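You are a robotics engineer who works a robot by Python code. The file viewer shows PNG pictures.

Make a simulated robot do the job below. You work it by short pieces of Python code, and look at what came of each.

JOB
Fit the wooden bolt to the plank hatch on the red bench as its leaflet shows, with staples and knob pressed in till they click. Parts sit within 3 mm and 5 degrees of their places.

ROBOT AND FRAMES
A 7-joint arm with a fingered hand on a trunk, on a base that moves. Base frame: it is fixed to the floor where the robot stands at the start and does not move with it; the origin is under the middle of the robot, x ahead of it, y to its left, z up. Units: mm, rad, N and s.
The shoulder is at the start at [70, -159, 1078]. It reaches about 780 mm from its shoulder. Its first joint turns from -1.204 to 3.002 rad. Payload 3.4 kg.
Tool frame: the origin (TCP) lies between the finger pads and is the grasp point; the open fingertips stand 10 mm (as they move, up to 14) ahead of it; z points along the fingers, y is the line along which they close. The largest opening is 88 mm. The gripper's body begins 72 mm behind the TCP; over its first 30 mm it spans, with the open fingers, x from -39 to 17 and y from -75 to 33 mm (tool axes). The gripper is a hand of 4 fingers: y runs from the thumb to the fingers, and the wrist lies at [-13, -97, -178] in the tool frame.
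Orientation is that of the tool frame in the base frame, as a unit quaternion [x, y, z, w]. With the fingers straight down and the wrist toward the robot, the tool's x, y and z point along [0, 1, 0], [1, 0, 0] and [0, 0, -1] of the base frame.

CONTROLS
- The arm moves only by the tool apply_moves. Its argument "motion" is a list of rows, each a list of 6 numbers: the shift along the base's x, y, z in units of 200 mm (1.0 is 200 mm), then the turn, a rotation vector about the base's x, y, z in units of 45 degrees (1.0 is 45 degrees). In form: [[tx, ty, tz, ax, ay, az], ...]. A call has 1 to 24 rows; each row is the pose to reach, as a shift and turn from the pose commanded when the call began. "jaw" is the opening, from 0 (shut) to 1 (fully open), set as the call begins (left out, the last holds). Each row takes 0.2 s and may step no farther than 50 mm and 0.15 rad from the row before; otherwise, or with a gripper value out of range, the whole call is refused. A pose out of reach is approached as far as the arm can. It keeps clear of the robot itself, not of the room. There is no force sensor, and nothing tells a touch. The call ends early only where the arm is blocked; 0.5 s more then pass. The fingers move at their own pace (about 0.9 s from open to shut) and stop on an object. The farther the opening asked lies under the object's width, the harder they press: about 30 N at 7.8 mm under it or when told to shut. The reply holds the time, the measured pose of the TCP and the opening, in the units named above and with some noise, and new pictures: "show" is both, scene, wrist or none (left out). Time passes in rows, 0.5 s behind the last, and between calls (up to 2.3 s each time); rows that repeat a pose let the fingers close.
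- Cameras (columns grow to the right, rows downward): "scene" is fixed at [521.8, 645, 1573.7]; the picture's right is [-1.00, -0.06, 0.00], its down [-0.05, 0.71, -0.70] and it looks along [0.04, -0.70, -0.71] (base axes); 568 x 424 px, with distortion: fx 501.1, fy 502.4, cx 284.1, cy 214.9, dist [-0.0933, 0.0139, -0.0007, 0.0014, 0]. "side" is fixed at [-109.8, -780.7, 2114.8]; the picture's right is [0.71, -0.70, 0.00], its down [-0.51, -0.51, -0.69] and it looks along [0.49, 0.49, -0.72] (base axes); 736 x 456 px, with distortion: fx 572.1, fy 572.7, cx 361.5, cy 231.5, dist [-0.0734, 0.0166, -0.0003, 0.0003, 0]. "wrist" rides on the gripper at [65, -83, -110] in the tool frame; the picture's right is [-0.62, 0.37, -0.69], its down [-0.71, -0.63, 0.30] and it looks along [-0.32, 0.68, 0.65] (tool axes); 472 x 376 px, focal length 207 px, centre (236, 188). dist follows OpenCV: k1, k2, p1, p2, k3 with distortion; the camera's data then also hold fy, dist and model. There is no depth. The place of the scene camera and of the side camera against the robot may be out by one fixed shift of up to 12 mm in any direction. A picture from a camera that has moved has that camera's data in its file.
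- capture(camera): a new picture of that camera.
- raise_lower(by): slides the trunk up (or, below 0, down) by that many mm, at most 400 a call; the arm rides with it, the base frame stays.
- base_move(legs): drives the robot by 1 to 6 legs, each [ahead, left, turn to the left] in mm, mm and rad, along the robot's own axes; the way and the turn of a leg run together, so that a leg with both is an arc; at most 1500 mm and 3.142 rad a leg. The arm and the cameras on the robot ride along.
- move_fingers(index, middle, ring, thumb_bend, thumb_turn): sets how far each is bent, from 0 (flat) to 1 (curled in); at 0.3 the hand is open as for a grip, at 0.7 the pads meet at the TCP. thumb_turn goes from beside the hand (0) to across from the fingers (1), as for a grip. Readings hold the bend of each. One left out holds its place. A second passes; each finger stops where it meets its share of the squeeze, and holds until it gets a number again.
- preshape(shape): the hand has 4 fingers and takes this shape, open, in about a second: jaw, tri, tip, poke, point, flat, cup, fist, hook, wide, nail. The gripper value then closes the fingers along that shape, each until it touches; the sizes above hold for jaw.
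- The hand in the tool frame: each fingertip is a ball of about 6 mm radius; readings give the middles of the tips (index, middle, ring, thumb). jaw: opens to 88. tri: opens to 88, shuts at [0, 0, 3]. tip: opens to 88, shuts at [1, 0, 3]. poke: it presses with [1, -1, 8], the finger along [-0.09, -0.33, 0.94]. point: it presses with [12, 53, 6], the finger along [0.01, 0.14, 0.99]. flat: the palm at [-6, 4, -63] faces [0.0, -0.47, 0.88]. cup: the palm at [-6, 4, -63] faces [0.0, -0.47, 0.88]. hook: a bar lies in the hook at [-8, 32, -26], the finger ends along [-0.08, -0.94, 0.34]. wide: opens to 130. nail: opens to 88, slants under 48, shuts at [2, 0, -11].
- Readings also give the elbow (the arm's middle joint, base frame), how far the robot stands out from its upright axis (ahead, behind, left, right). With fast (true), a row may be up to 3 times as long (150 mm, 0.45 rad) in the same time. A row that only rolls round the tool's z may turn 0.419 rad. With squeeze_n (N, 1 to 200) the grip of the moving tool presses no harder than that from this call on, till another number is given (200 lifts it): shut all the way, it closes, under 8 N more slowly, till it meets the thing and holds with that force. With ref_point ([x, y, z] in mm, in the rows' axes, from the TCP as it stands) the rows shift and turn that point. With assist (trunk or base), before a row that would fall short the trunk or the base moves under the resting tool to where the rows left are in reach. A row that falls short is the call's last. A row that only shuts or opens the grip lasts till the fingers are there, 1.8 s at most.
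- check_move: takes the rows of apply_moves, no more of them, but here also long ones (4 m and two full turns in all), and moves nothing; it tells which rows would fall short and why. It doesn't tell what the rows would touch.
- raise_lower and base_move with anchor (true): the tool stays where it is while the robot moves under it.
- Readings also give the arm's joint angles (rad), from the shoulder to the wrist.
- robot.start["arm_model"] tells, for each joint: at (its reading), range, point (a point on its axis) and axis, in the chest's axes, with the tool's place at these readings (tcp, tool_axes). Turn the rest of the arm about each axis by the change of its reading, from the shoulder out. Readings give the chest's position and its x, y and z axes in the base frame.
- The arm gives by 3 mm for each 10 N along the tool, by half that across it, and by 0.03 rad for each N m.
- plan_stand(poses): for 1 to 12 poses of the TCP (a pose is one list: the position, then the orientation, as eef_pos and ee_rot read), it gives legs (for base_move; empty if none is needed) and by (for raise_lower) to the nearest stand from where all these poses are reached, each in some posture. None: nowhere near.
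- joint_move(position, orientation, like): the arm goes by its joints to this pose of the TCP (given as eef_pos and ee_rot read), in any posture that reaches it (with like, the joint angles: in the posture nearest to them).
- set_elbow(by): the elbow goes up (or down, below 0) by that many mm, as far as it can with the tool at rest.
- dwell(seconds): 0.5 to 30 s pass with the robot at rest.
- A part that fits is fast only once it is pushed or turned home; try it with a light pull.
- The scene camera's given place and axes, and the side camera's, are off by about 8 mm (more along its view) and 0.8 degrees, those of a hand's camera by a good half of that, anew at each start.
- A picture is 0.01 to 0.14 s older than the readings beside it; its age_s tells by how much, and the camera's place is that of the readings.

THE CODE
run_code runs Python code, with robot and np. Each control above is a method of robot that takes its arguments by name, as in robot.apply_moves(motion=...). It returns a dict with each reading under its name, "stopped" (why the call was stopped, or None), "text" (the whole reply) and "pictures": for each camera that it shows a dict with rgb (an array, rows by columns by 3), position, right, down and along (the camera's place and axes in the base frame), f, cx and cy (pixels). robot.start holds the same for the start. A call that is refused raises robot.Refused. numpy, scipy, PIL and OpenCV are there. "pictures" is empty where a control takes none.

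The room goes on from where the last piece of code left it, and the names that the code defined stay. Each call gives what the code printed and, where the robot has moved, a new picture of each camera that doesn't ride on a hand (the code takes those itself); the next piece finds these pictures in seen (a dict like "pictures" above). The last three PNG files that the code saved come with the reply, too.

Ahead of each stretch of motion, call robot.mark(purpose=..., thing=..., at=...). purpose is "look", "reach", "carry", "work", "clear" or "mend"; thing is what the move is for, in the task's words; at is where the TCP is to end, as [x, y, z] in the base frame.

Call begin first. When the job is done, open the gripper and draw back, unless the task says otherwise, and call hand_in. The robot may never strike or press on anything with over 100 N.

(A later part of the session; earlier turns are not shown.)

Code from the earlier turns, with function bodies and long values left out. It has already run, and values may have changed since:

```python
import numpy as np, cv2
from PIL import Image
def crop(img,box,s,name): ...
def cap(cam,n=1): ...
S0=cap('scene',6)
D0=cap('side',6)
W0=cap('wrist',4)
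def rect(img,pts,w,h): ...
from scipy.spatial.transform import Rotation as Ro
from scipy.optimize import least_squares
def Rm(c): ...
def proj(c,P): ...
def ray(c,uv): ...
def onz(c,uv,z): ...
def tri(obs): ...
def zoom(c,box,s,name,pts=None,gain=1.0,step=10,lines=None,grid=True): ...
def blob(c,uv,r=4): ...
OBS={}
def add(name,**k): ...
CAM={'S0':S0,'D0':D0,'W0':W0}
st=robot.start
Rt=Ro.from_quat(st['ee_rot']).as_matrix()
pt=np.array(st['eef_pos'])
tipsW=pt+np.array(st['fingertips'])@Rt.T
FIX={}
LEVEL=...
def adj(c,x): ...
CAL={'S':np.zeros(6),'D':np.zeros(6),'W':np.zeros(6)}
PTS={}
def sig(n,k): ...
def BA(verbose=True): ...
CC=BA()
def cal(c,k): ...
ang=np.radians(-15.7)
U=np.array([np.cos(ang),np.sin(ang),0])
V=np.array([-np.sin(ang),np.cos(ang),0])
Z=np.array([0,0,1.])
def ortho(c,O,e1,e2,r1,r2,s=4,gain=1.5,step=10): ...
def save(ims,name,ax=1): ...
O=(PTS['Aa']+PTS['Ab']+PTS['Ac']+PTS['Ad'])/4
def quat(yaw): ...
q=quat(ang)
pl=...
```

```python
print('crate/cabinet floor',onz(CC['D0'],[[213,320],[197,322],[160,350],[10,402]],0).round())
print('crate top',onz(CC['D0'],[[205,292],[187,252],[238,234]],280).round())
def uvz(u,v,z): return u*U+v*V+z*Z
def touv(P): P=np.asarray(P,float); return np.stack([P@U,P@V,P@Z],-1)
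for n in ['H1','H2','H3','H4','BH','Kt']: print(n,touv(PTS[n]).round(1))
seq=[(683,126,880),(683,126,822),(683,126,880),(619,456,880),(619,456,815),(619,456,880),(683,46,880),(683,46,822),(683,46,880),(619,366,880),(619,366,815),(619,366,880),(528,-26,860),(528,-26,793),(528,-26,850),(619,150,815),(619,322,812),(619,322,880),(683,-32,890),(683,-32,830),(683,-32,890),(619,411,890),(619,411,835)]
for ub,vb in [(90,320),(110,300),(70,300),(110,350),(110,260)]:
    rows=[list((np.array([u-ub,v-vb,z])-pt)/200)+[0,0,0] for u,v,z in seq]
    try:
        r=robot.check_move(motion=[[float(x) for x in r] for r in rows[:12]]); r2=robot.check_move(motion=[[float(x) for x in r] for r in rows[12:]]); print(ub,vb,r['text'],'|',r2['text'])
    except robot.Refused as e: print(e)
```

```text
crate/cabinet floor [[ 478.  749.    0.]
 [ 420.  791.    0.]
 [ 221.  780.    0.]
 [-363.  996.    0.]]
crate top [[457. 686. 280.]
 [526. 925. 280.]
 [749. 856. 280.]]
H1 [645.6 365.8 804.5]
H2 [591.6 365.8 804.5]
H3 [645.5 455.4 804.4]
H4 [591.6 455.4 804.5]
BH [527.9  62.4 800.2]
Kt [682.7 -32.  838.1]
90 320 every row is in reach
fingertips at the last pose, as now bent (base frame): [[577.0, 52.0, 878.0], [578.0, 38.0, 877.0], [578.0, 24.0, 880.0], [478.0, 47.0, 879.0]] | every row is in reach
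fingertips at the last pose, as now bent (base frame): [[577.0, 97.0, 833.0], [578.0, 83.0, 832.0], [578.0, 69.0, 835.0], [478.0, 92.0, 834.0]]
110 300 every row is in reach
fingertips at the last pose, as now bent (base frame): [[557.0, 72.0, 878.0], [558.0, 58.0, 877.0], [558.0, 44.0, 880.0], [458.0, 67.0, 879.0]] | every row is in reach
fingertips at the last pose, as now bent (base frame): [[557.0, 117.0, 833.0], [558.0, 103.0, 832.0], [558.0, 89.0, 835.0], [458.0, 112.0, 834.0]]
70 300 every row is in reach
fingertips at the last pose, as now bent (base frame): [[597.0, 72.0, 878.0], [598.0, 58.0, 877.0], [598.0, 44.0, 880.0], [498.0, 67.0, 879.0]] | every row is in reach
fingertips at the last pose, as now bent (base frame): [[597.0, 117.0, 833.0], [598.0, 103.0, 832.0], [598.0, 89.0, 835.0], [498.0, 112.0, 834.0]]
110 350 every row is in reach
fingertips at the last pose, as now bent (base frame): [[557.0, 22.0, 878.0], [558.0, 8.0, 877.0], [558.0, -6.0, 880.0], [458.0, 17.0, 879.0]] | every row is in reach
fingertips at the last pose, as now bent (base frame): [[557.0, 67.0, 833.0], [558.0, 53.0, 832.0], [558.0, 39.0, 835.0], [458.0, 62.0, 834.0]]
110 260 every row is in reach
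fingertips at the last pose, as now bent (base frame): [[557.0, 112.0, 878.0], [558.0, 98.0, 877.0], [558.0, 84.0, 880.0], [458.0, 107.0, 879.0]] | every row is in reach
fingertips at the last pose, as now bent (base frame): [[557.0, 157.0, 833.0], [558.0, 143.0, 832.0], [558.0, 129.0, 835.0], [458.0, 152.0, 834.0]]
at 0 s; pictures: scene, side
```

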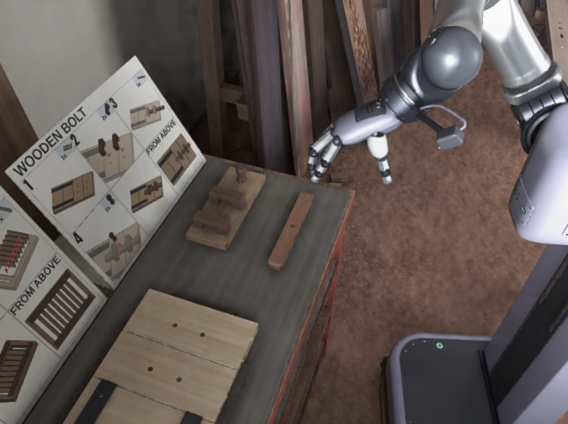

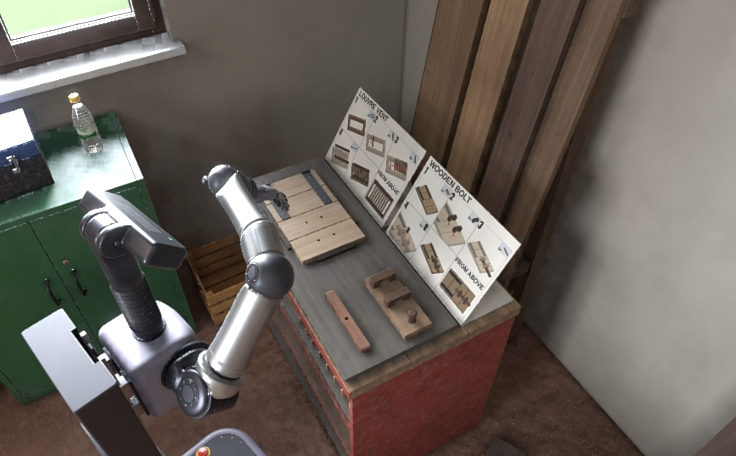

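```python
tgt=uvz(90,300,0)[:2]; th=ang
M=np.array([[np.sin(th)/th,-(1-np.cos(th))/th],[(1-np.cos(th))/th,np.sin(th)/th]])
leg=np.linalg.solve(M,tgt); print(tgt,leg)
hand=uvz(90+442.5,300+118,1122)
robot.mark(purpose='reach',thing='first staple',at=[float(x) for x in hand.round()])
R=robot.base_move(legs=[[float(leg[0]),float(leg[1]),float(th)]]); print(R['text'])
W1=cap('wrist',4); S1=cap('scene',4); D1=cap('side',4); R1=R
zoom(W1,(0,0,472,376),3,'w.png',gain=1.3,step=20,pts=proj(cal(W1,'W'),[PTS[n] for n in ['H1','H2','H3','H4','C1','C2','G1','G2','G3','G4']]))
```

```text
[167.82239097 264.45348379] [130.53865929 285.78976686]
time_s: 2.4
eef_pos: [624.2, 255.9, 1121.4]
ee_rot: [0.796, 0.606, 0.0, -0.001]
opening: 87.5
shape: jaw
bend: [0.3, 0.3, 0.3, 0.3, 0.97]
fingertips: [[5.0, 48.6, 1.9], [-9.0, 49.3, 3.5], [-22.7, 50.0, 0.3], [-0.2, -50.2, 1.1]]
joint angles: [2.464, 0.148, 1.335, 1.59, 1.819, 1.374, -1.754]
elbow: [362.5, 26.6, 1291.7]
trunk travel left (down, up): [-700.0, 140.0]
robot x, y, heading: [166.9, 261.4, -0.274]
stands out: [506.0, 232.0, 262.0, 261.0]
chest position: [166.2, 261.8, 1077.2]
chest axes: [[0.9634, -0.2681, -0.0007], [0.2681, 0.9634, 0.0], [0.0007, -0.0002, 1.0]]
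at 2 s; pictures: scene, side, w.png
```

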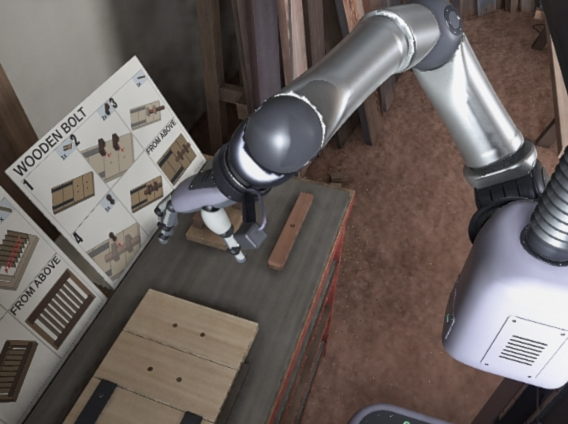

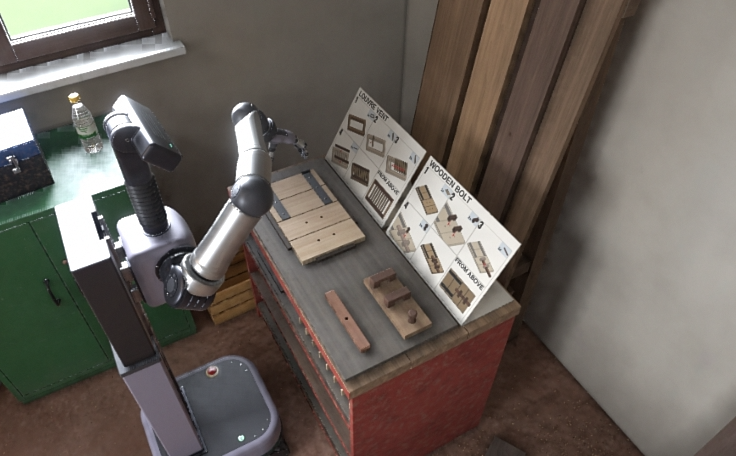

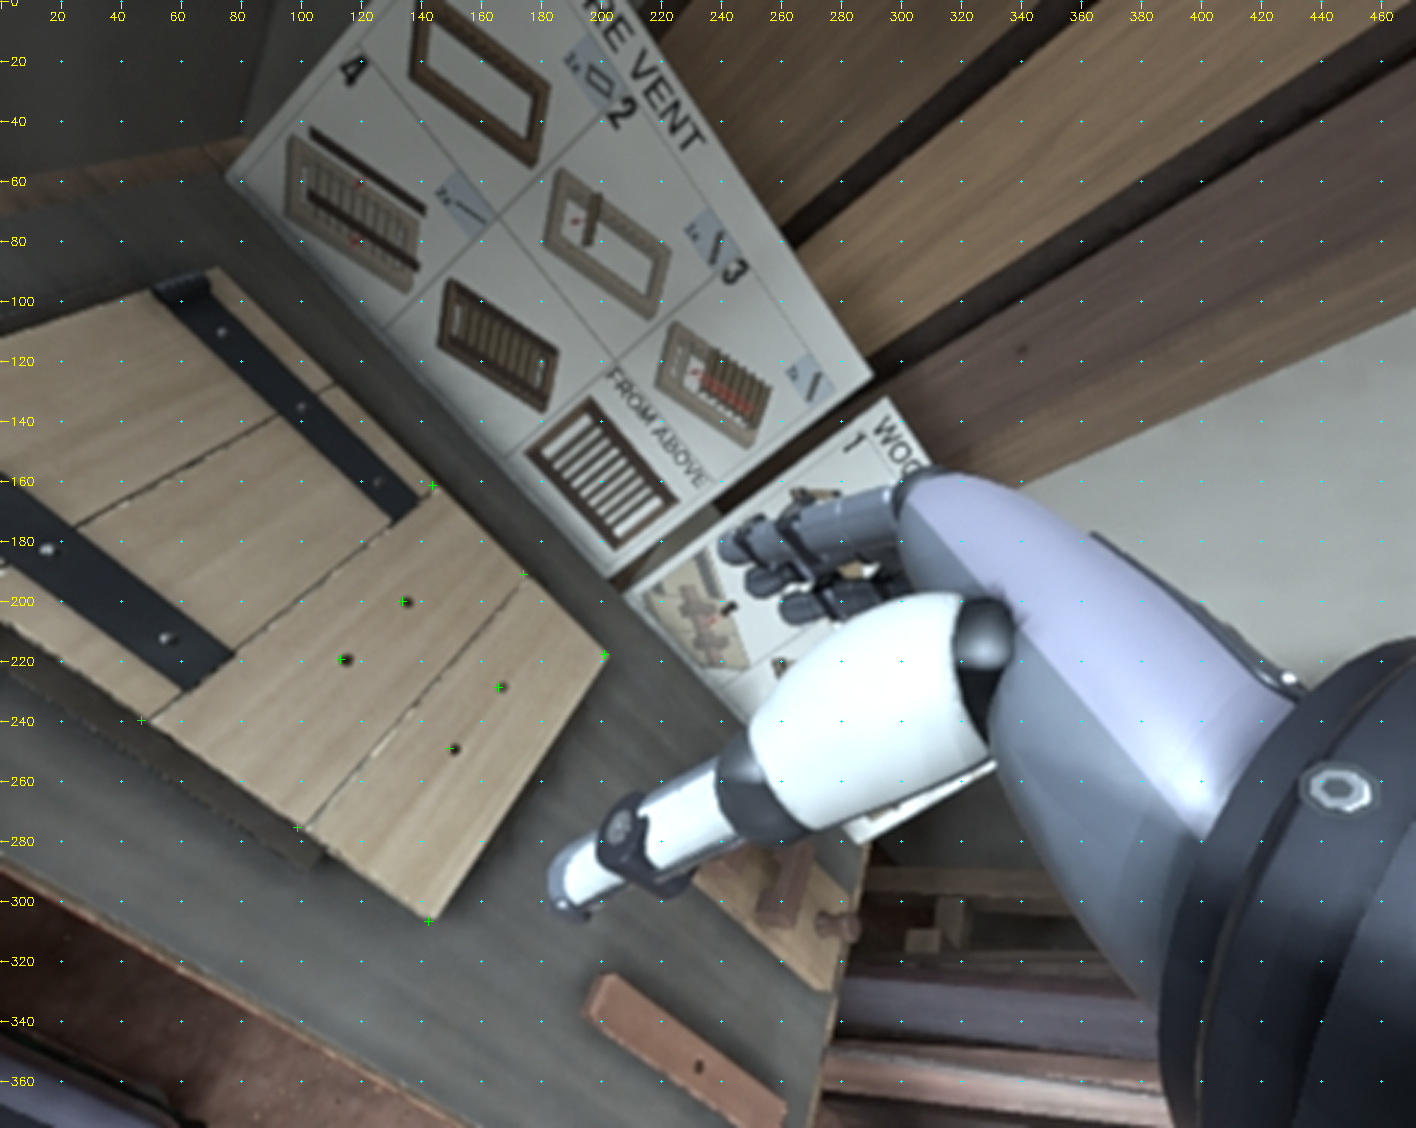

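```python
CAM['W1']=W1; CAM['S1']=S1; CAM['D1']=D1
for n in ['H1','H2','H3','H4','BH']:
    add(n,W1=blob(W1,proj(cal(W1,'W'),PTS[n])[0]+[1.2,0],3))
def tipsw(R): return np.array(R['eef_pos'])+np.array(R['fingertips'])@Ro.from_quat(R['ee_rot']).as_matrix().T
tw=tipsw(R1)
a=zoom(W1,(185,270,300,376),7,None,gain=1.5,pts=proj(cal(W1,'W'),[PTS[n] for n in ['Kt','Ba','Bb','Bc','Bd','T3','BH']])); Image.fromarray(a).save('a.png')
zoom(S1,(145,190,265,275),9,'b.png',pts=proj(cal(S1,'S'),tw),gain=1.3)
zoom(D1,(260,120,330,175),14,'c.png',pts=proj(cal(D1,'D'),tw),gain=1.3)
print(proj(cal(S1,'S'),tw),proj(cal(D1,'D'),tw))
Rt1=Ro.from_quat(R1['ee_rot']).as_matrix()
print('mount',Rt1.T@(W1['position']-np.array(R1['eef_pos'])), Rm(W1)@Rt1)
```

```text
[[163.10851054 239.6749873 ]
 [168.25991281 232.34154073]
 [172.57419775 222.78868679]
 [239.78743001 257.70217201]] [[300.48539753 151.7063967 ]
 [302.89163873 154.79940966]
 [305.16473615 156.50100766]
 [268.6341738  163.4723329 ]]
mount [  65.51209638  -82.75384277 -109.48925397] [[-0.62074049  0.36510809 -0.69381361]
 [-0.71252122 -0.63192222  0.30493904]
 [-0.32710052  0.68364493  0.65240697]]
at 2 s; pictures: a.png, b.png, c.png
```

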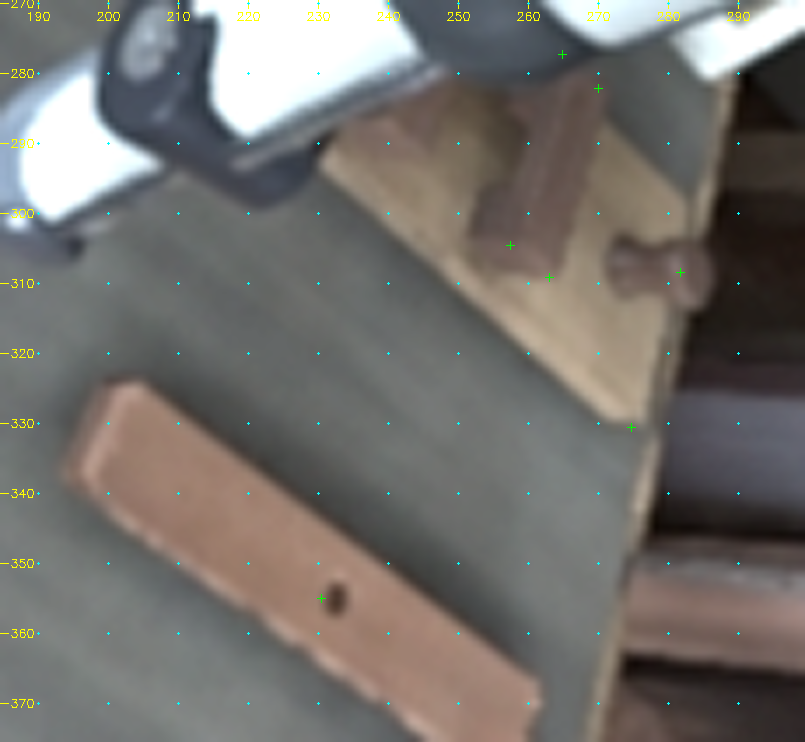

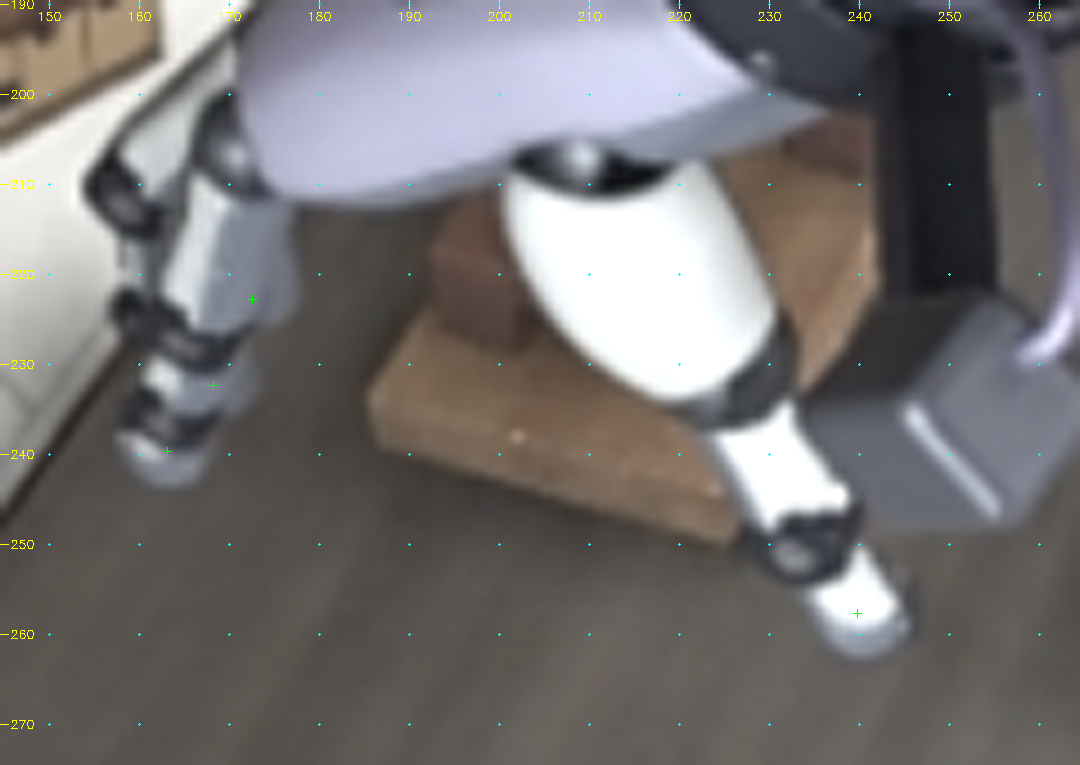

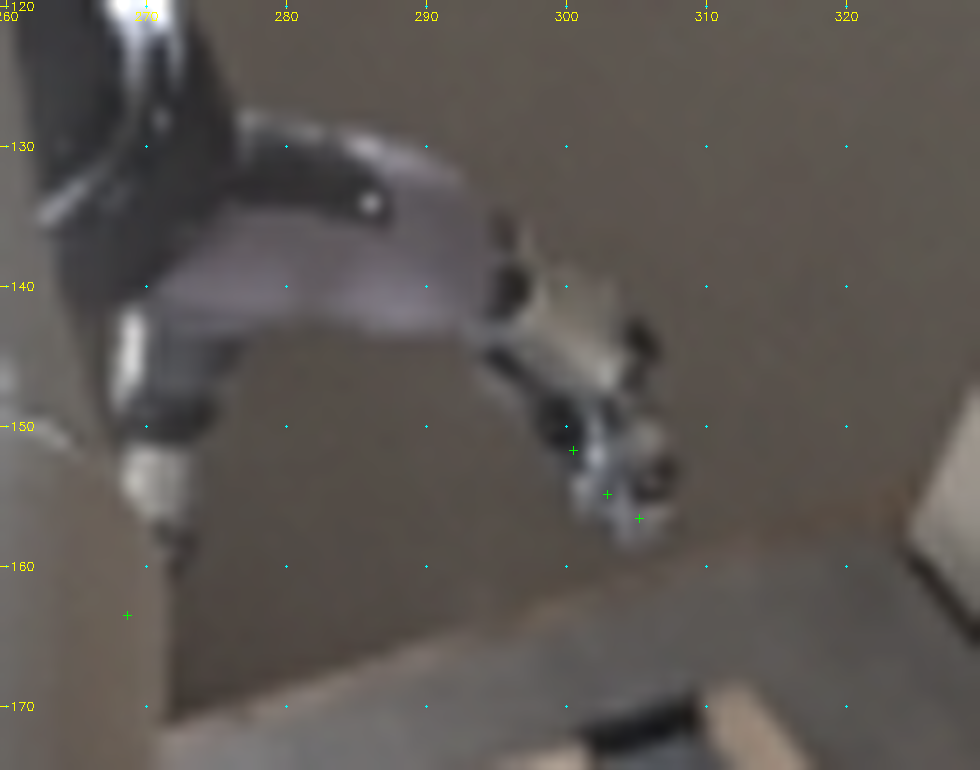

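```python
FIX['ti1']=(tw[0],0.8); FIX['tt1']=(tw[3],0.8)
add('ti1',S1=(162.8,238.8),W1=(244.7,181.3)); add('tt1',S1=(240.3,257.5),W1=(192.5,295))
add('Kt',W1=(283.3,308.6)); add('C1',W1=(202.3,217.7)); add('C2',W1=(144.6,306.8)); add('T3',W1=(275.8,330.3)); add('Bb',W1=(258.8,304.8)); add('Bc',W1=(264.3,309))
CC=BA(False)
for n in ['H1','H2','H3','H4','BH','Kt','Aa','Ab','Ac','Ad','Ba','Bb','Bc','Bd','T2']: print(n,touv(PTS[n]).round(1),{k:tuple((proj(CC[k],PTS[n])[0]-v).round(1).tolist()) for k,v in OBS[n].items()})

CMD={'p':np.array(R1['eef_pos'],float),'R':Ro.from_quat(R1['ee_rot'])}
LOG=[]
def ori(yaw=ang): return Ro.from_quat(quat(yaw))
def send(ps,Rs=None,**kw):
    global R
    rows=[]
    for i,p in enumerate(ps):
        rv=np.zeros(3) if Rs is None else (Rs[i]*CMD['R'].inv()).as_rotvec()
        rows.append([float(x) for x in np.r_[(np.asarray(p)-CMD['p'])/200,rv/(np.pi/4)]])
    R=robot.apply_moves(motion=rows,**kw)
    CMD['p']=np.array(ps[-1],float)
    if Rs is not None: CMD['R']=Rs[-1]
    rep(R); return R
def rep(R):
    e=(Ro.from_quat(R['ee_rot'])*ori().inv()).as_rotvec()
    LOG.append((CMD['p'].copy(),R))
    print('t',R['time_s'],'stop',R['stopped'],'cmd',touv(CMD['p']).round(1),'meas',touv(R['eef_pos']).round(1),'rot uvz deg',np.degrees(touv(e)).round(2),'open',R['opening'],'bend',R['bend'],'tips',R['fingertips'])
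def path(way,vmax=35,acc=14,last=None):
    # smooth path through waypoints (corners rounded), eased in and out
    pts=np.array([CMD['p']]+[np.asarray(w,float) for w in way])
    for it in range(3):
        if len(pts)<3: break
        new=[pts[0]]
        for i in range(1,len(pts)-1):
            a,b,c=pts[i-1],pts[i],pts[i+1]; la,lc=np.linalg.norm(a-b),np.linalg.norm(c-b); r=min(la*0.3,lc*0.3,40)
            new+=[b+(a-b)/la*r,b+(c-b)/lc*r]
        pts=np.array(new+[pts[-1]])
    s=np.r_[0,np.cumsum(np.linalg.norm(np.diff(pts,axis=0),axis=1))]; L=s[-1]
    for n in range(1,60):
        v=np.array([min(vmax,acc*(i+1),acc*(n-i)*0.7) for i in range(n)])
        if v.sum()>=L: break
    t=np.cumsum(v)/v.sum()*L
    return [np.array([np.interp(x,s,pts[:,j]) for j in range(3)]) for x in t]
def go(way,Rt=None,vmax=35,acc=14,hold=0,**kw):
    ps=path(way,vmax,acc); n=len(ps); Rs=None
    if Rt is not None:
        rv=(Rt*CMD['R'].inv()).as_rotvec(); Rs=[Ro.from_rotvec(rv*min(1,(i+1)/max(1,n-1)))*CMD['R'] for i in range(n)]+[Rt]*hold
    return send(ps+[ps[-1]]*hold,Rs,**kw)
def mark(purpose,thing,at): robot.mark(purpose=purpose,thing=thing,at=[float(x) for x in np.round(at,1)])
A0=np.mean([PTS[n] for n in ['Aa','Ab','Ac','Ad']],0); print(touv(A0))
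mark('reach','first staple',A0+Z*35)
R=robot.preshape(shape='tri'); rep(R)
go([A0+Z*110+V*20,A0+Z*35],Rt=ori(),vmax=42)
W2=cap('wrist',4); S2=cap('scene',3); R2=R
zoom(W2,(0,0,472,376),3,'w.png',gain=1.5,step=20,pts=proj(cal(W2,'W'),[PTS[n] for n in ['H1','H2','H3','H4','Aa','Ab','Ac','Ad','T1','T2']]))
print(R['text'])
```

```text
cost 21.66294929462061 131
S [12.2 -6.4  4.6] [ 0.38 -0.87  0.43] +- [2.9 2.7 2.5] [0.21 0.23 0.19]
D [-9.  -4.5  6.2] [-0.17 -0.47 -0.28] +- [6.2 5.6 6.8] [0.2  0.22 0.24]
W [ 1.2 -1.3 -2.2] [ 0.22  0.01 -0.08] +- [0.8 0.8 1.3] [0.18 0.2  0.19]
W0 [ 0.25 -0.06  0.01] [ 0.01 -0.1   0.03]
W1 [-0.23  0.04 -0.04] [ 0.01  0.1  -0.03]
H1 [644.8 364.4 805.8] {'S0': (-0.0, 0.1), 'D0': (0.1, 0.0), 'W0': (0.0, -0.1), 'W1': (0.0, 0.1)}
H2 [590.9 364.5 805.8] {'S0': (0.0, 0.0), 'D0': (0.2, 0.1), 'W0': (-0.0, -0.0), 'W1': (-0.1, -0.0)}
H3 [645.  453.6 805.7] {'S0': (0.0, -0.0), 'D0': (0.0, -0.1), 'W0': (0.1, 0.0), 'W1': (-0.1, 0.0)}
H4 [591.3 453.9 805.8] {'S0': (-0.0, 0.0), 'D0': (0.0, 0.1), 'W0': (0.1, -0.0), 'W1': (-0.0, 0.0)}
BH [526.1  61.6 802.2] {'S0': (0.2, -0.1), 'D0': (0.1, -0.1), 'W1': (-0.2, -0.1)}
Kt [680.2 -33.  839.6] {'S0': (-0.0, 0.0), 'D0': (-0.0, 0.0), 'W1': (0.0, 0.0)}
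Aa [717.7 138.4 832.7] {'S0': (-0.2, 0.3), 'D0': (0.0, 0.2), 'W0': (0.1, 0.2)}
Ab [644.1 136.6 832.6] {'S0': (-0.2, 0.3), 'D0': (-0.2, 0.1), 'W0': (0.4, 0.3)}
Ac [645.5 112.7 832.6] {'S0': (-0.1, 0.6), 'D0': (0.0, -0.2), 'W0': (0.5, 0.6)}
Ad [718.8 113.2 832.6] {'S0': (-0.2, 0.1), 'D0': (-0.1, -0.2), 'W0': (0.1, 0.4)}
Ba [718.4  58.9 832.6] {'S0': (0.1, -0.1), 'D0': (0.0, -0.2)}
Bb [643.7  56.7 832.6] {'S0': (-0.0, 0.0), 'D0': (-0.1, 0.1), 'W1': (0.2, -0.1)}
Bc [644.9  32.7 832.6] {'S0': (-0.0, 0.1), 'D0': (0.0, -0.1), 'W1': (0.2, 0.1)}
Bd [719.   33.3 832.6] {'S0': (-0.0, -0.2), 'D0': (-0.1, -0.1)}
T2 [636.  160.1 802.9] {'S0': (0.0, 0.5), 'D0': (-0.3, 0.5), 'W0': (1.2, -0.1)}
[681.51697273 125.20502698 832.64321334]
t 3.3 stop None cmd [ 531.7  415.3 1121.4] meas [ 531.6  414.9 1121.6] rot uvz deg [ 0.09 -0.07  0.17] open 86.2 bend [0.31, 0.3, 0.92, 0.3, 0.97] tips [[6.7, 48.1, 2.0], [-7.3, 50.2, 3.6], [-21.6, -6.4, -42.0], [-0.2, -50.2, 1.1]]
t 7.0 stop None cmd [681.5 125.2 867.6] meas [680.3 127.1 869.6] rot uvz deg [0.16 0.02 0.26] open 86.2 bend [0.31, 0.3, 0.95, 0.3, 0.97] tips [[6.7, 48.1, 2.0], [-7.3, 50.2, 3.6], [-20.8, -6.2, -45.6], [-0.2, -50.2, 1.1]]
time_s: 7.0
eef_pos: [689.3, -61.7, 869.6]
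ee_rot: [0.796, 0.606, 0.001, -0.001]
opening: 86.2
shape: tri
bend: [0.31, 0.3, 0.95, 0.3, 0.97]
fingertips: [[6.7, 48.1, 2.0], [-7.3, 50.2, 3.6], [-20.8, -6.2, -45.6], [-0.2, -50.2, 1.1]]
joint angles: [2.028, 0.784, 0.848, 1.677, 1.257, 0.752, -2.059]
elbow: [334.4, -140.2, 1156.5]
joints allow a turn about the tool's z of: [2.094, -0.349]
trunk travel left (down, up): [-700.0, 140.0]
robot x, y, heading: [167.0, 261.5, -0.274]
stands out: [655.0, 232.0, 262.0, 420.0]
chest position: [167.0, 259.9, 1078.3]
chest axes: [[0.9634, -0.2681, -0.0008], [0.2681, 0.9634, 0.0013], [0.0004, -0.0014, 1.0]]
at 7 s; pictures: scene, side, w.png
```

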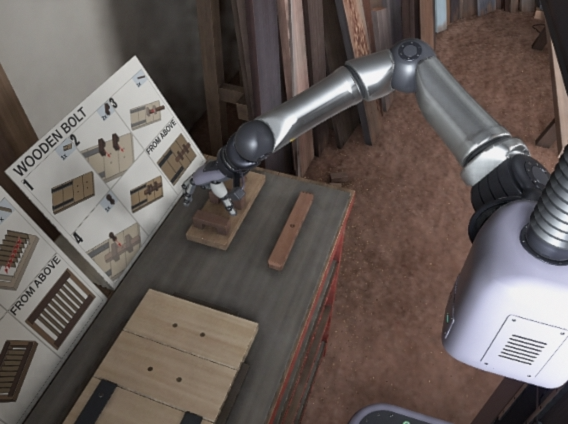

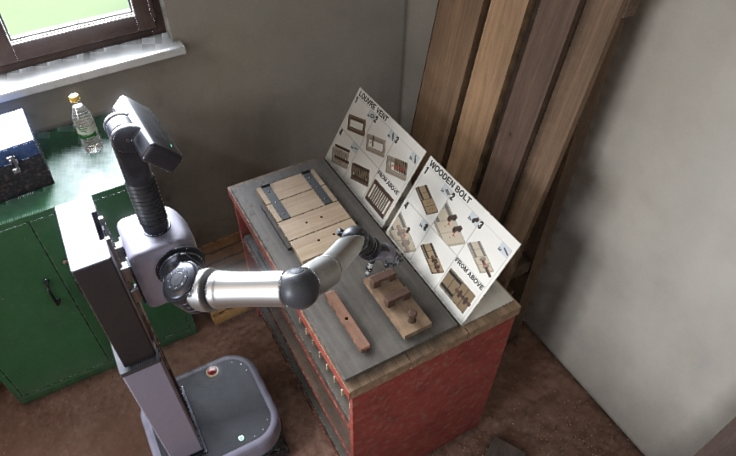

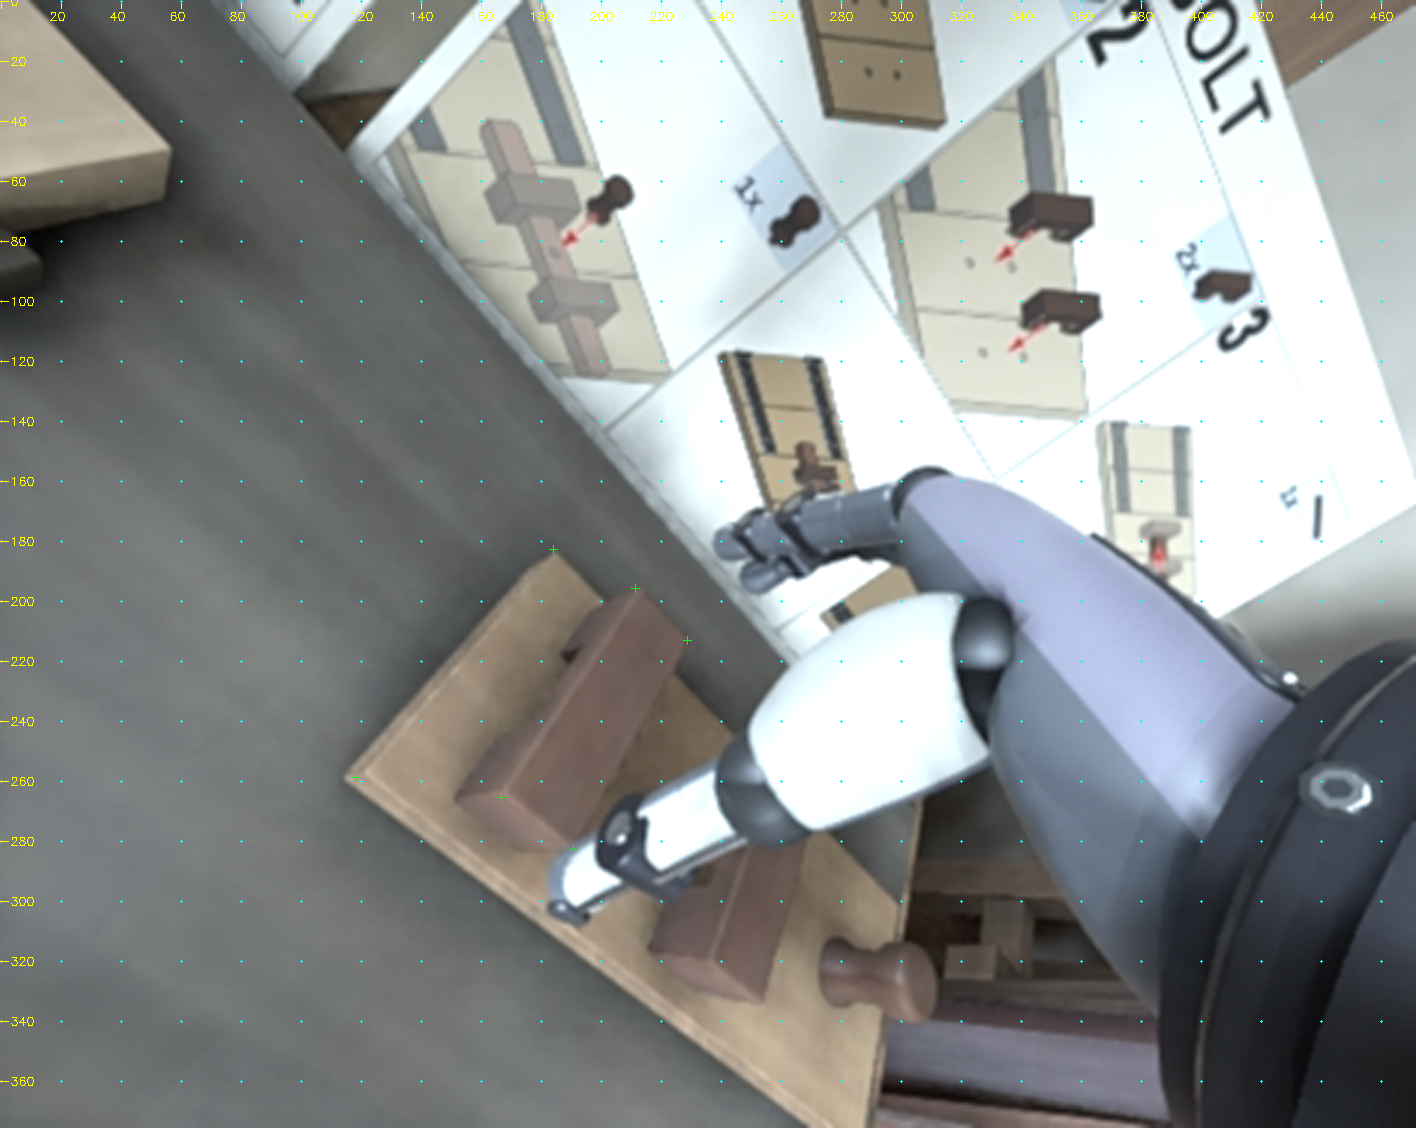

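```python
W2b=cap('wrist',6); print(W2['position'],W2b['position'])
zoom(W2b,(105,170,330,376),6,'a.png',gain=1.7)
# leaflet plane
L1,L2,L3=PTS['L1'],PTS['L2'],PTS['L3']; print(touv([L1,L2,L3]))
e1=-V; e2=(L3-L1); e2-=e1*(e2@e1); Lh=np.linalg.norm(e2); e2/=Lh
im=ortho(cal(W2b,'W'),L1,e1,e2,(-430,0),(0,300),3.3,gain=1.1,step=1000); Image.fromarray(im).save('b.png')
```

```text
[626.5  23.7 977.8] [626.5  23.7 977.8]
[[ 805.68004229 -100.72507219  773.83209471]
 [ 957.22667458  316.1271779  1034.49238617]
 [ 955.34094697 -103.04338917 1032.91521903]]
at 7 s; pictures: a.png, b.png
```

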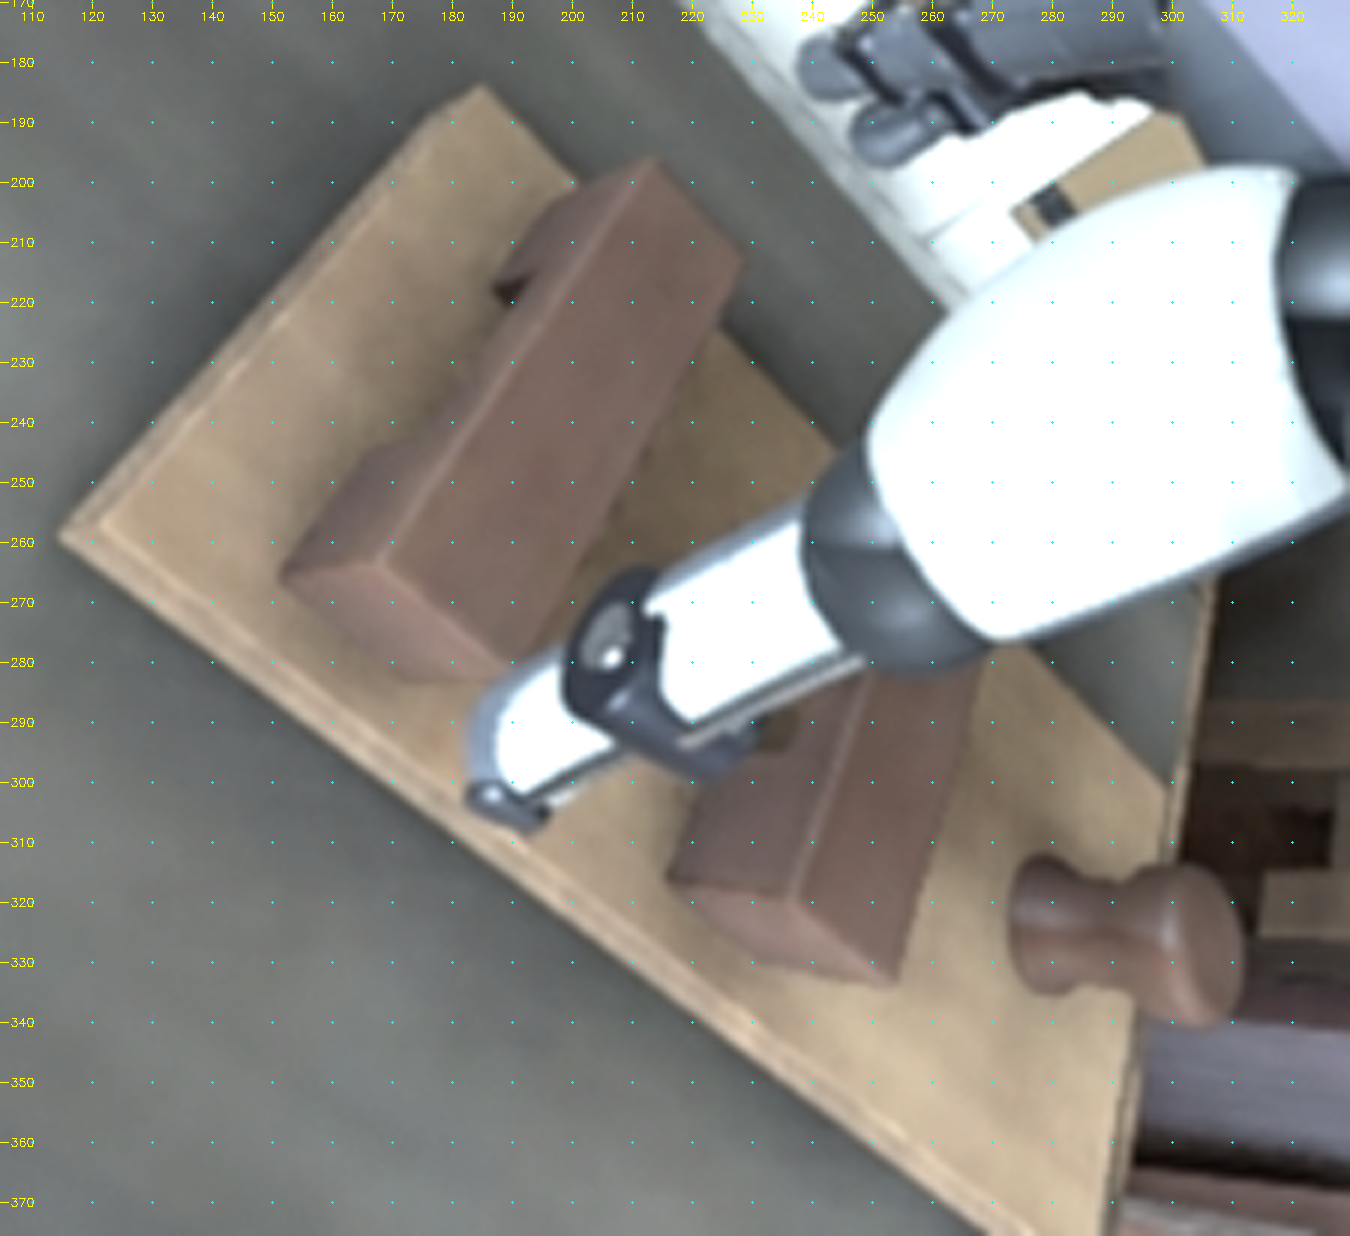

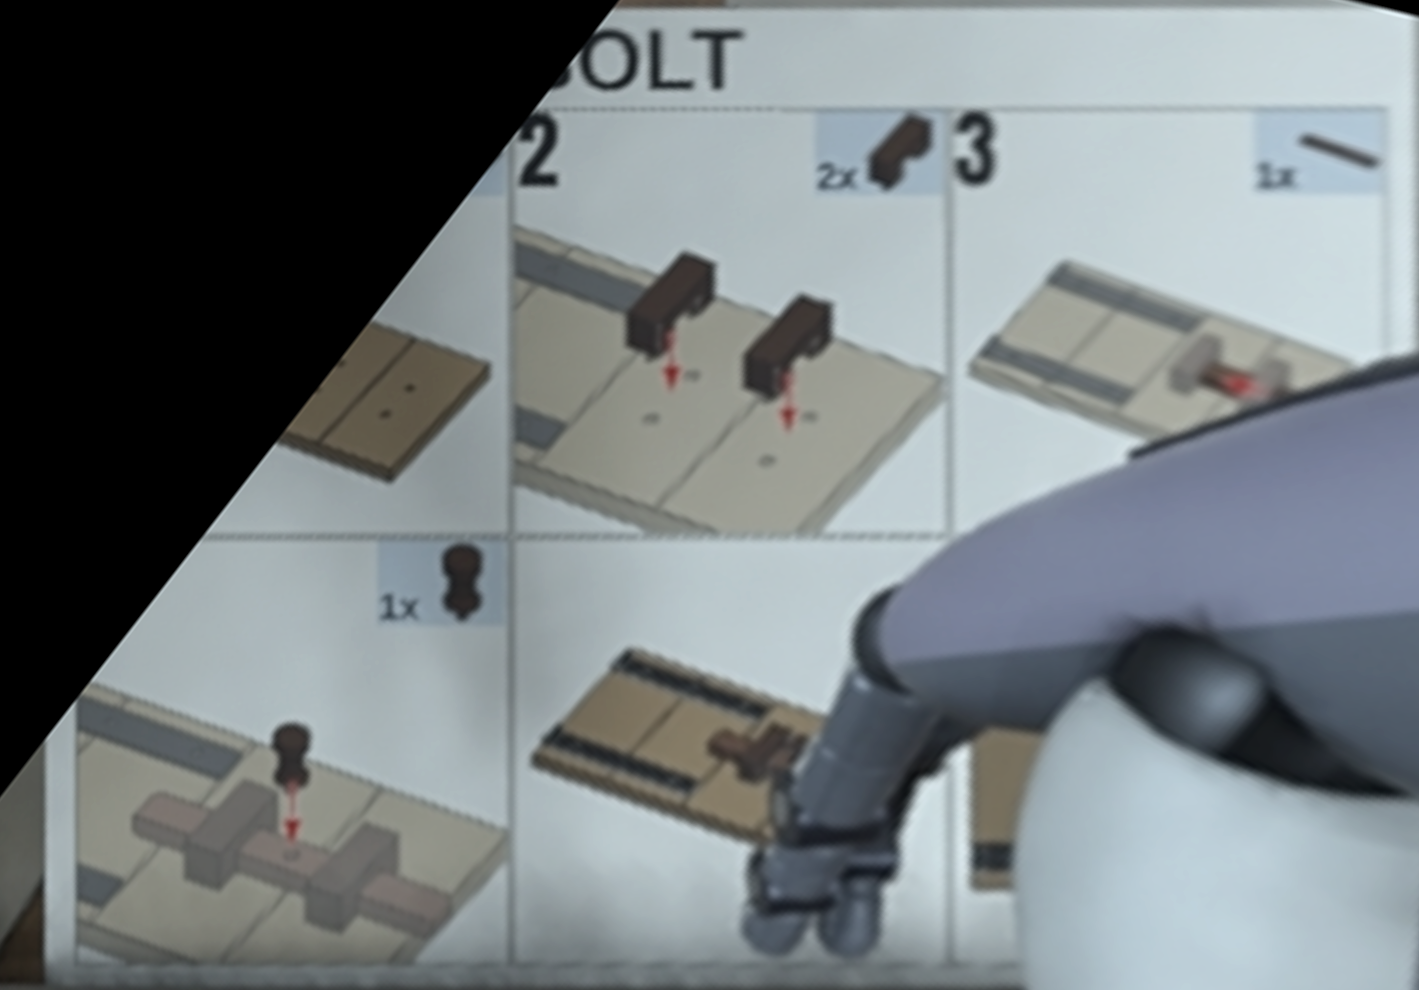

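```python
from scipy.ndimage import map_coordinates, gaussian_filter
W2=W2b; CAM['W2']=W2
for n,uv in dict(Aa=(213.3,195.6),Ad=(229,213.3),Ab=(168.5,263),Bb=(237,320),Bc=(254,333.8),T1=(185,183.3),T2=(121.5,257),Kt=(304.5,328)).items(): add(n,W2=uv)
zoom(W2,(30,30,90,90),8,'c.png')
CC=BA(False)
for n in ['H1','H2','H3','H4','BH','Kt','Aa','Ab','Ac','Ad','Ba','Bb','Bc','Bd','T2']: print(n,touv(PTS[n]).round(1),{k:tuple((proj(CC[k],PTS[n])[0]-v).round(1).tolist()) for k,v in OBS[n].items()})
def sedges(L,W,H,g,h,r=0.5):
    l,w=L/2,W/2; k=r
    return {'far':((l-k,-w+2,-k),(l-k,w-2,-k)),'topm':((-l+2,-w+k,-k),(l-2,-w+k,-k)),'topp':((-l+2,w-k,-k),(l-2,w-k,-k)),
     'near':((-l+k,-w+2,-k),(-l+k,w-2,-k)),'nbot':((-l+k,-w+2,-H+k),(-l+k,w-2,-H+k)),
     'f1':((-l+2,w-k,-H+k),(-g-2,w-k,-H+k)),'f2':((g+2,w-k,-H+k),(l-2,w-k,-H+k)),
     'vfp':((l-k,w-k,-2),(l-k,w-k,-H+2)),'vnm':((-l+k,-w+k,-2),(-l+k,-w+k,-H+2)),'vnp':((-l+k,w-k,-2),(-l+k,w-k,-H+2)),
     'under':((-g+2,w-k,-H+h+k),(g-2,w-k,-H+h+k)),'in1':((-g-k,w-k,-H+2),(-g-k,w-k,-H+h-2)),'in2':((g+k,w-k,-H+2),(g+k,w-k,-H+h-2)),
     'in2b':((g+k,w-2,-H+k),(g+k,-w+2,-H+k))}
B3=np.array([U,V,Z]).T
def place(x,q): return (np.asarray(x[:3])+Ro.from_rotvec(x[3:6]).apply(np.asarray(q,float)))@B3.T   # x in uvz
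def findedge(img,a,b,t0,t1,rng=2.5,n=None):
    d=b-a; Ln=np.linalg.norm(d); d=d/Ln; nn=np.array([-d[1],d[0]]); out=[]
    n=n or max(2,int(Ln*(t1-t0)/4)); s=np.arange(-rng-1,rng+1.01,0.1)
    for t in np.linspace(t0,t1,n+2)[1:-1]:
        p=a+d*Ln*t; prof=0
        for o in (-1.5,-.5,.5,1.5):
            xy=p+o*d+s[:,None]*nn
            prof=prof+np.stack([map_coordinates(img[...,ch],[xy[:,1],xy[:,0]],order=3,prefilter=False) for ch in range(3)],1)
        g=np.linalg.norm(prof[20:]-prof[:-20],axis=1); i=np.argmax(g)
        if 0<i<len(g)-1: out.append((p+s[10+i]*nn,g[i]/4))
    return out
def fitmodel(c,edgefn,x0,dims0,use,px,pd,name=None,box=None,s=6,rng=2.5,gain=1.7,minG=4):
    img=c['rgb'].astype(float); x=np.r_[x0,dims0]; xp=x.copy(); sg=np.r_[px,pd]
    for it in range(4):
        E=edgefn(*x[6:]); M=[]
        for k,(t0,t1) in use.items():
            a,b=proj(c,place(x,E[k.rstrip('_')]))
            M+=[(k.rstrip('_'),p) for p,g in findedge(img,a,b,t0,t1,rng if it<2 else 1.5) if g>minG]
        def f(x):
            E=edgefn(*x[6:]); ab={k:proj(c,place(x,E[k])) for k in E}; r=[]
            for k,p in M:
                a,b=ab[k]; d=(b-a)/np.linalg.norm(b-a); r.append((d[0]*(p-a)[1]-d[1]*(p-a)[0])/0.4)
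            return np.r_[r,(x-xp)/sg]
        so=least_squares(f,x,loss='soft_l1',x_scale=sg); x=so.x
    res={}
    for (k,p),r in zip(M,so.fun): res.setdefault(k,[]).append(r*0.4)
    print('fit uvz',x[:3].round(2),'rot deg',np.degrees(x[3:6]).round(2),'dims',x[6:].round(2))
    print({k:(len(v),round(float(np.mean(v)),2),round(float(np.std(v)),2)) for k,v in res.items()})
    if name:
        E=edgefn(*x[6:]); im=zoom(c,box,s,None,gain=gain,lines=[proj(c,place(x,e)) for e in E.values()],grid=False)
        for k,p in M: cv2.circle(im,(int(round((p[0]-box[0]+.5)*s-.5)),int(round((p[1]-box[1]+.5)*s-.5))),2,(255,0,0),-1)
        Image.fromarray(im).save(name)
    return x
A0=np.mean([PTS[n] for n in ['Aa','Ab','Ac','Ad']],0)
use={'far':(0,1),'topm':(0.12,1),'nbot':(0,1),'f1':(0,1),'f2':(0,1),'vfp':(0,1),'vnm':(.4,1),'near':(0.2,1),'under':(0,.6),'in1':(0,1),'in2':(0,.7),'vnp':(0,1)}
xA=fitmodel(CC['W2'],sedges,np.r_[touv(A0),0,0,0.02],[75,25,30,16,17],use,[3,3,0.3,.003,.003,.05],[3,3,3,3,3],'a.png',(140,185,240,295),10)
```

```text
cost 24.360959519998516 147
S [13.4 -5.9  3.2] [ 0.33 -0.77  0.41] +- [2.  2.  2.2] [0.14 0.14 0.18]
D [-7.8 -4.1  0.6] [-0.18 -0.47 -0.22] +- [5.9 5.6 5.3] [0.19 0.21 0.18]
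W [ 0.9 -1.2 -2.7] [ 0.16 -0.06 -0.04] +- [0.6 0.6 1.2] [0.12 0.15 0.18]
W0 [ 0.29 -0.02  0.05] [ 0.04 -0.12  0.03]
W1 [-0.19 -0.02  0.01] [-0.03  0.1  -0.05]
W2 [-0.06  0.02 -0.11] [-0.    0.01  0.01]
H1 [645.8 364.4 805. ] {'S0': (-0.0, 0.1), 'D0': (0.1, 0.0), 'W0': (0.0, -0.0), 'W1': (0.0, 0.1)}
H2 [591.8 364.4 805. ] {'S0': (0.0, 0.0), 'D0': (0.2, 0.1), 'W0': (-0.0, 0.0), 'W1': (-0.1, -0.1)}
H3 [646.  453.8 805. ] {'S0': (0.0, -0.0), 'D0': (0.0, -0.1), 'W0': (0.1, 0.0), 'W1': (-0.1, -0.0)}
H4 [592.  454.1 805. ] {'S0': (-0.0, 0.0), 'D0': (-0.0, 0.1), 'W0': (0.1, -0.0), 'W1': (-0.0, 0.0)}
BH [527.1  60.5 801.2] {'S0': (0.2, -0.1), 'D0': (0.1, -0.1), 'W1': (-0.2, -0.1)}
Kt [681.5 -34.4 838.7] {'S0': (0.1, 0.1), 'D0': (-0.1, 0.1), 'W1': (-0.1, 0.1), 'W2': (0.1, -0.1)}
Aa [719.7 137.1 831.9] {'S0': (-0.3, 0.1), 'D0': (0.2, 0.3), 'W0': (0.3, 0.3), 'W2': (-0.3, 0.0)}
Ab [646.  136.2 831.9] {'S0': (-0.5, 0.4), 'D0': (-0.0, -0.1), 'W0': (0.4, 0.0), 'W2': (-0.0, 0.2)}
Ac [646.8 111.9 831.9] {'S0': (-0.1, 0.6), 'D0': (0.0, -0.2), 'W0': (0.5, 0.6)}
Ad [719.7 112.3 831.9] {'S0': (0.1, 0.1), 'D0': (-0.3, -0.0), 'W0': (-0.0, 0.5), 'W2': (0.2, -0.3)}
Ba [720.   57.9 831.9] {'S0': (0.1, -0.0), 'D0': (0.0, -0.2)}
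Bb [645.7  55.7 831.9] {'S0': (-0.3, -0.0), 'D0': (0.0, -0.0), 'W1': (0.2, -0.3), 'W2': (-0.1, 0.2)}
Bc [646.   31.4 831.9] {'S0': (0.1, 0.1), 'D0': (-0.0, -0.1), 'W1': (0.2, 0.3), 'W2': (-0.0, -0.1)}
Bd [720.7  32.2 831.9] {'S0': (-0.0, -0.2), 'D0': (-0.1, -0.1)}
T2 [638.  159.  801.9] {'S0': (-0.2, 0.4), 'D0': (-0.1, 0.5), 'W0': (1.4, -0.1), 'W2': (-0.1, 0.1)}
fit uvz [682.82 124.76 831.88] rot deg [0.01 0.03 0.35] dims [74.36 25.45 30.8  15.05 19.12]
{'far': (5, -0.11, 0.08), 'topm': (16, 0.05, 0.3), 'nbot': (3, -0.63, 0.89), 'f1': (5, -0.03, 0.06), 'f2': (3, 0.29, 0.23), 'vfp': (3, 0.11, 0.33), 'vnm': (1, 0.35, 0.0), 'near': (5, 0.11, 0.11), 'under': (2, 0.05, 0.19), 'in1': (2, -0.29, 0.2), 'in2': (2, -0.44, 0.2), 'vnp': (4, -0.27, 0.25)}
at 7 s; pictures: c.png, a.png
```

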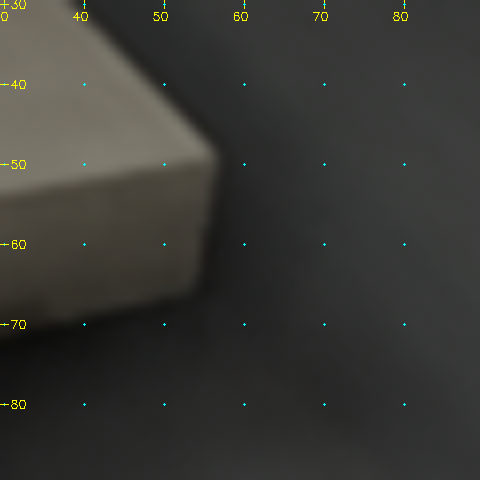

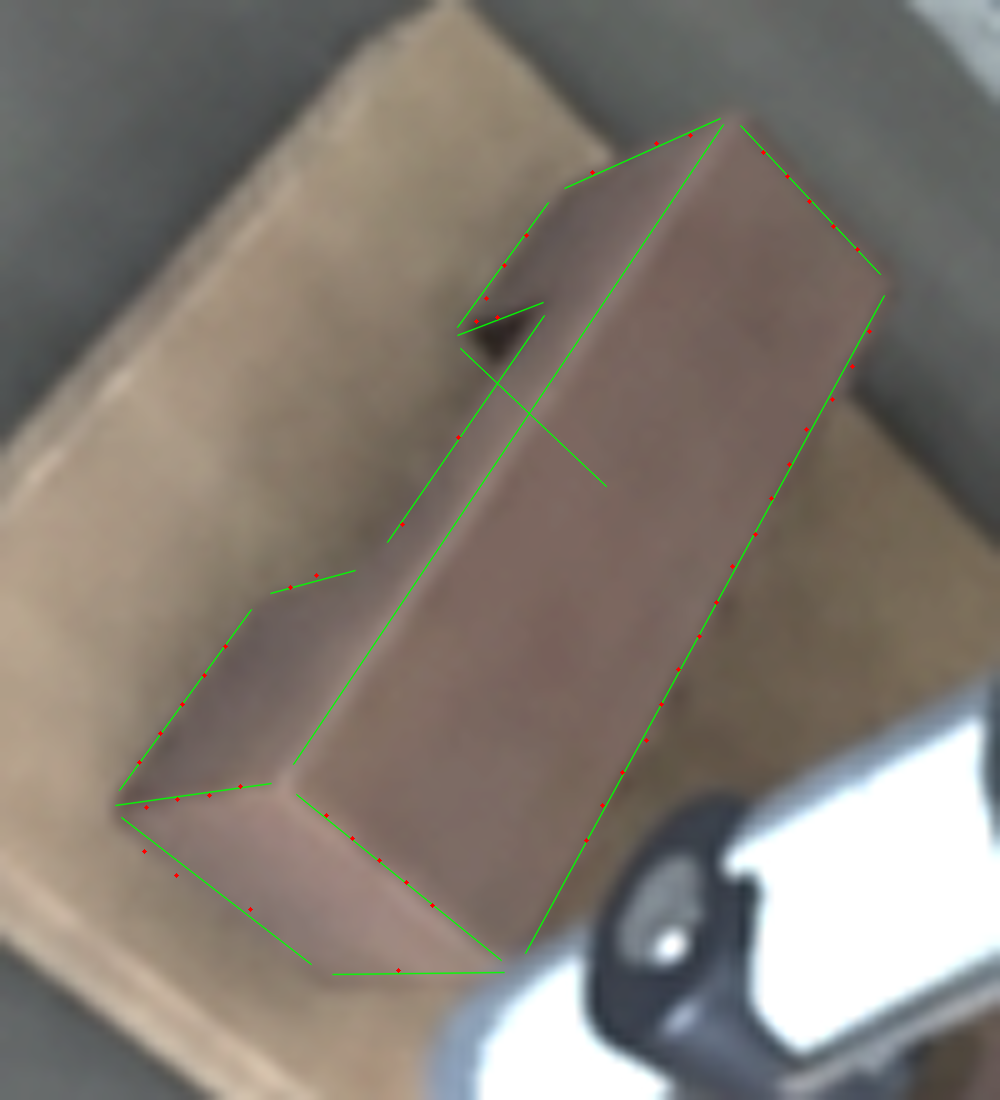

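```python
ims=[]
for c,Rr in [(CC['S0'],st),(CC['S1'],R1)]:
    Rt=Ro.from_quat(Rr['ee_rot']).as_matrix(); p=np.array(Rr['eef_pos'])
    ims.append(ortho(c,p+Rt[:,0]*3,Rt[:,1],-Rt[:,2],(-70,70),(-20,100),5,gain=1.2))
save(ims,'a.png')
Rt=Ro.from_quat(R2['ee_rot']).as_matrix(); p=np.array(R2['eef_pos'])
save([ortho(CC['W2'],p+Rt[:,0]*x,Rt[:,1],-Rt[:,2],(-70,70),(-20,100),5,gain=1.5) for x in (6.7,0)],'b.png')
```

```text
at 7 s; pictures: a.png, b.png
```

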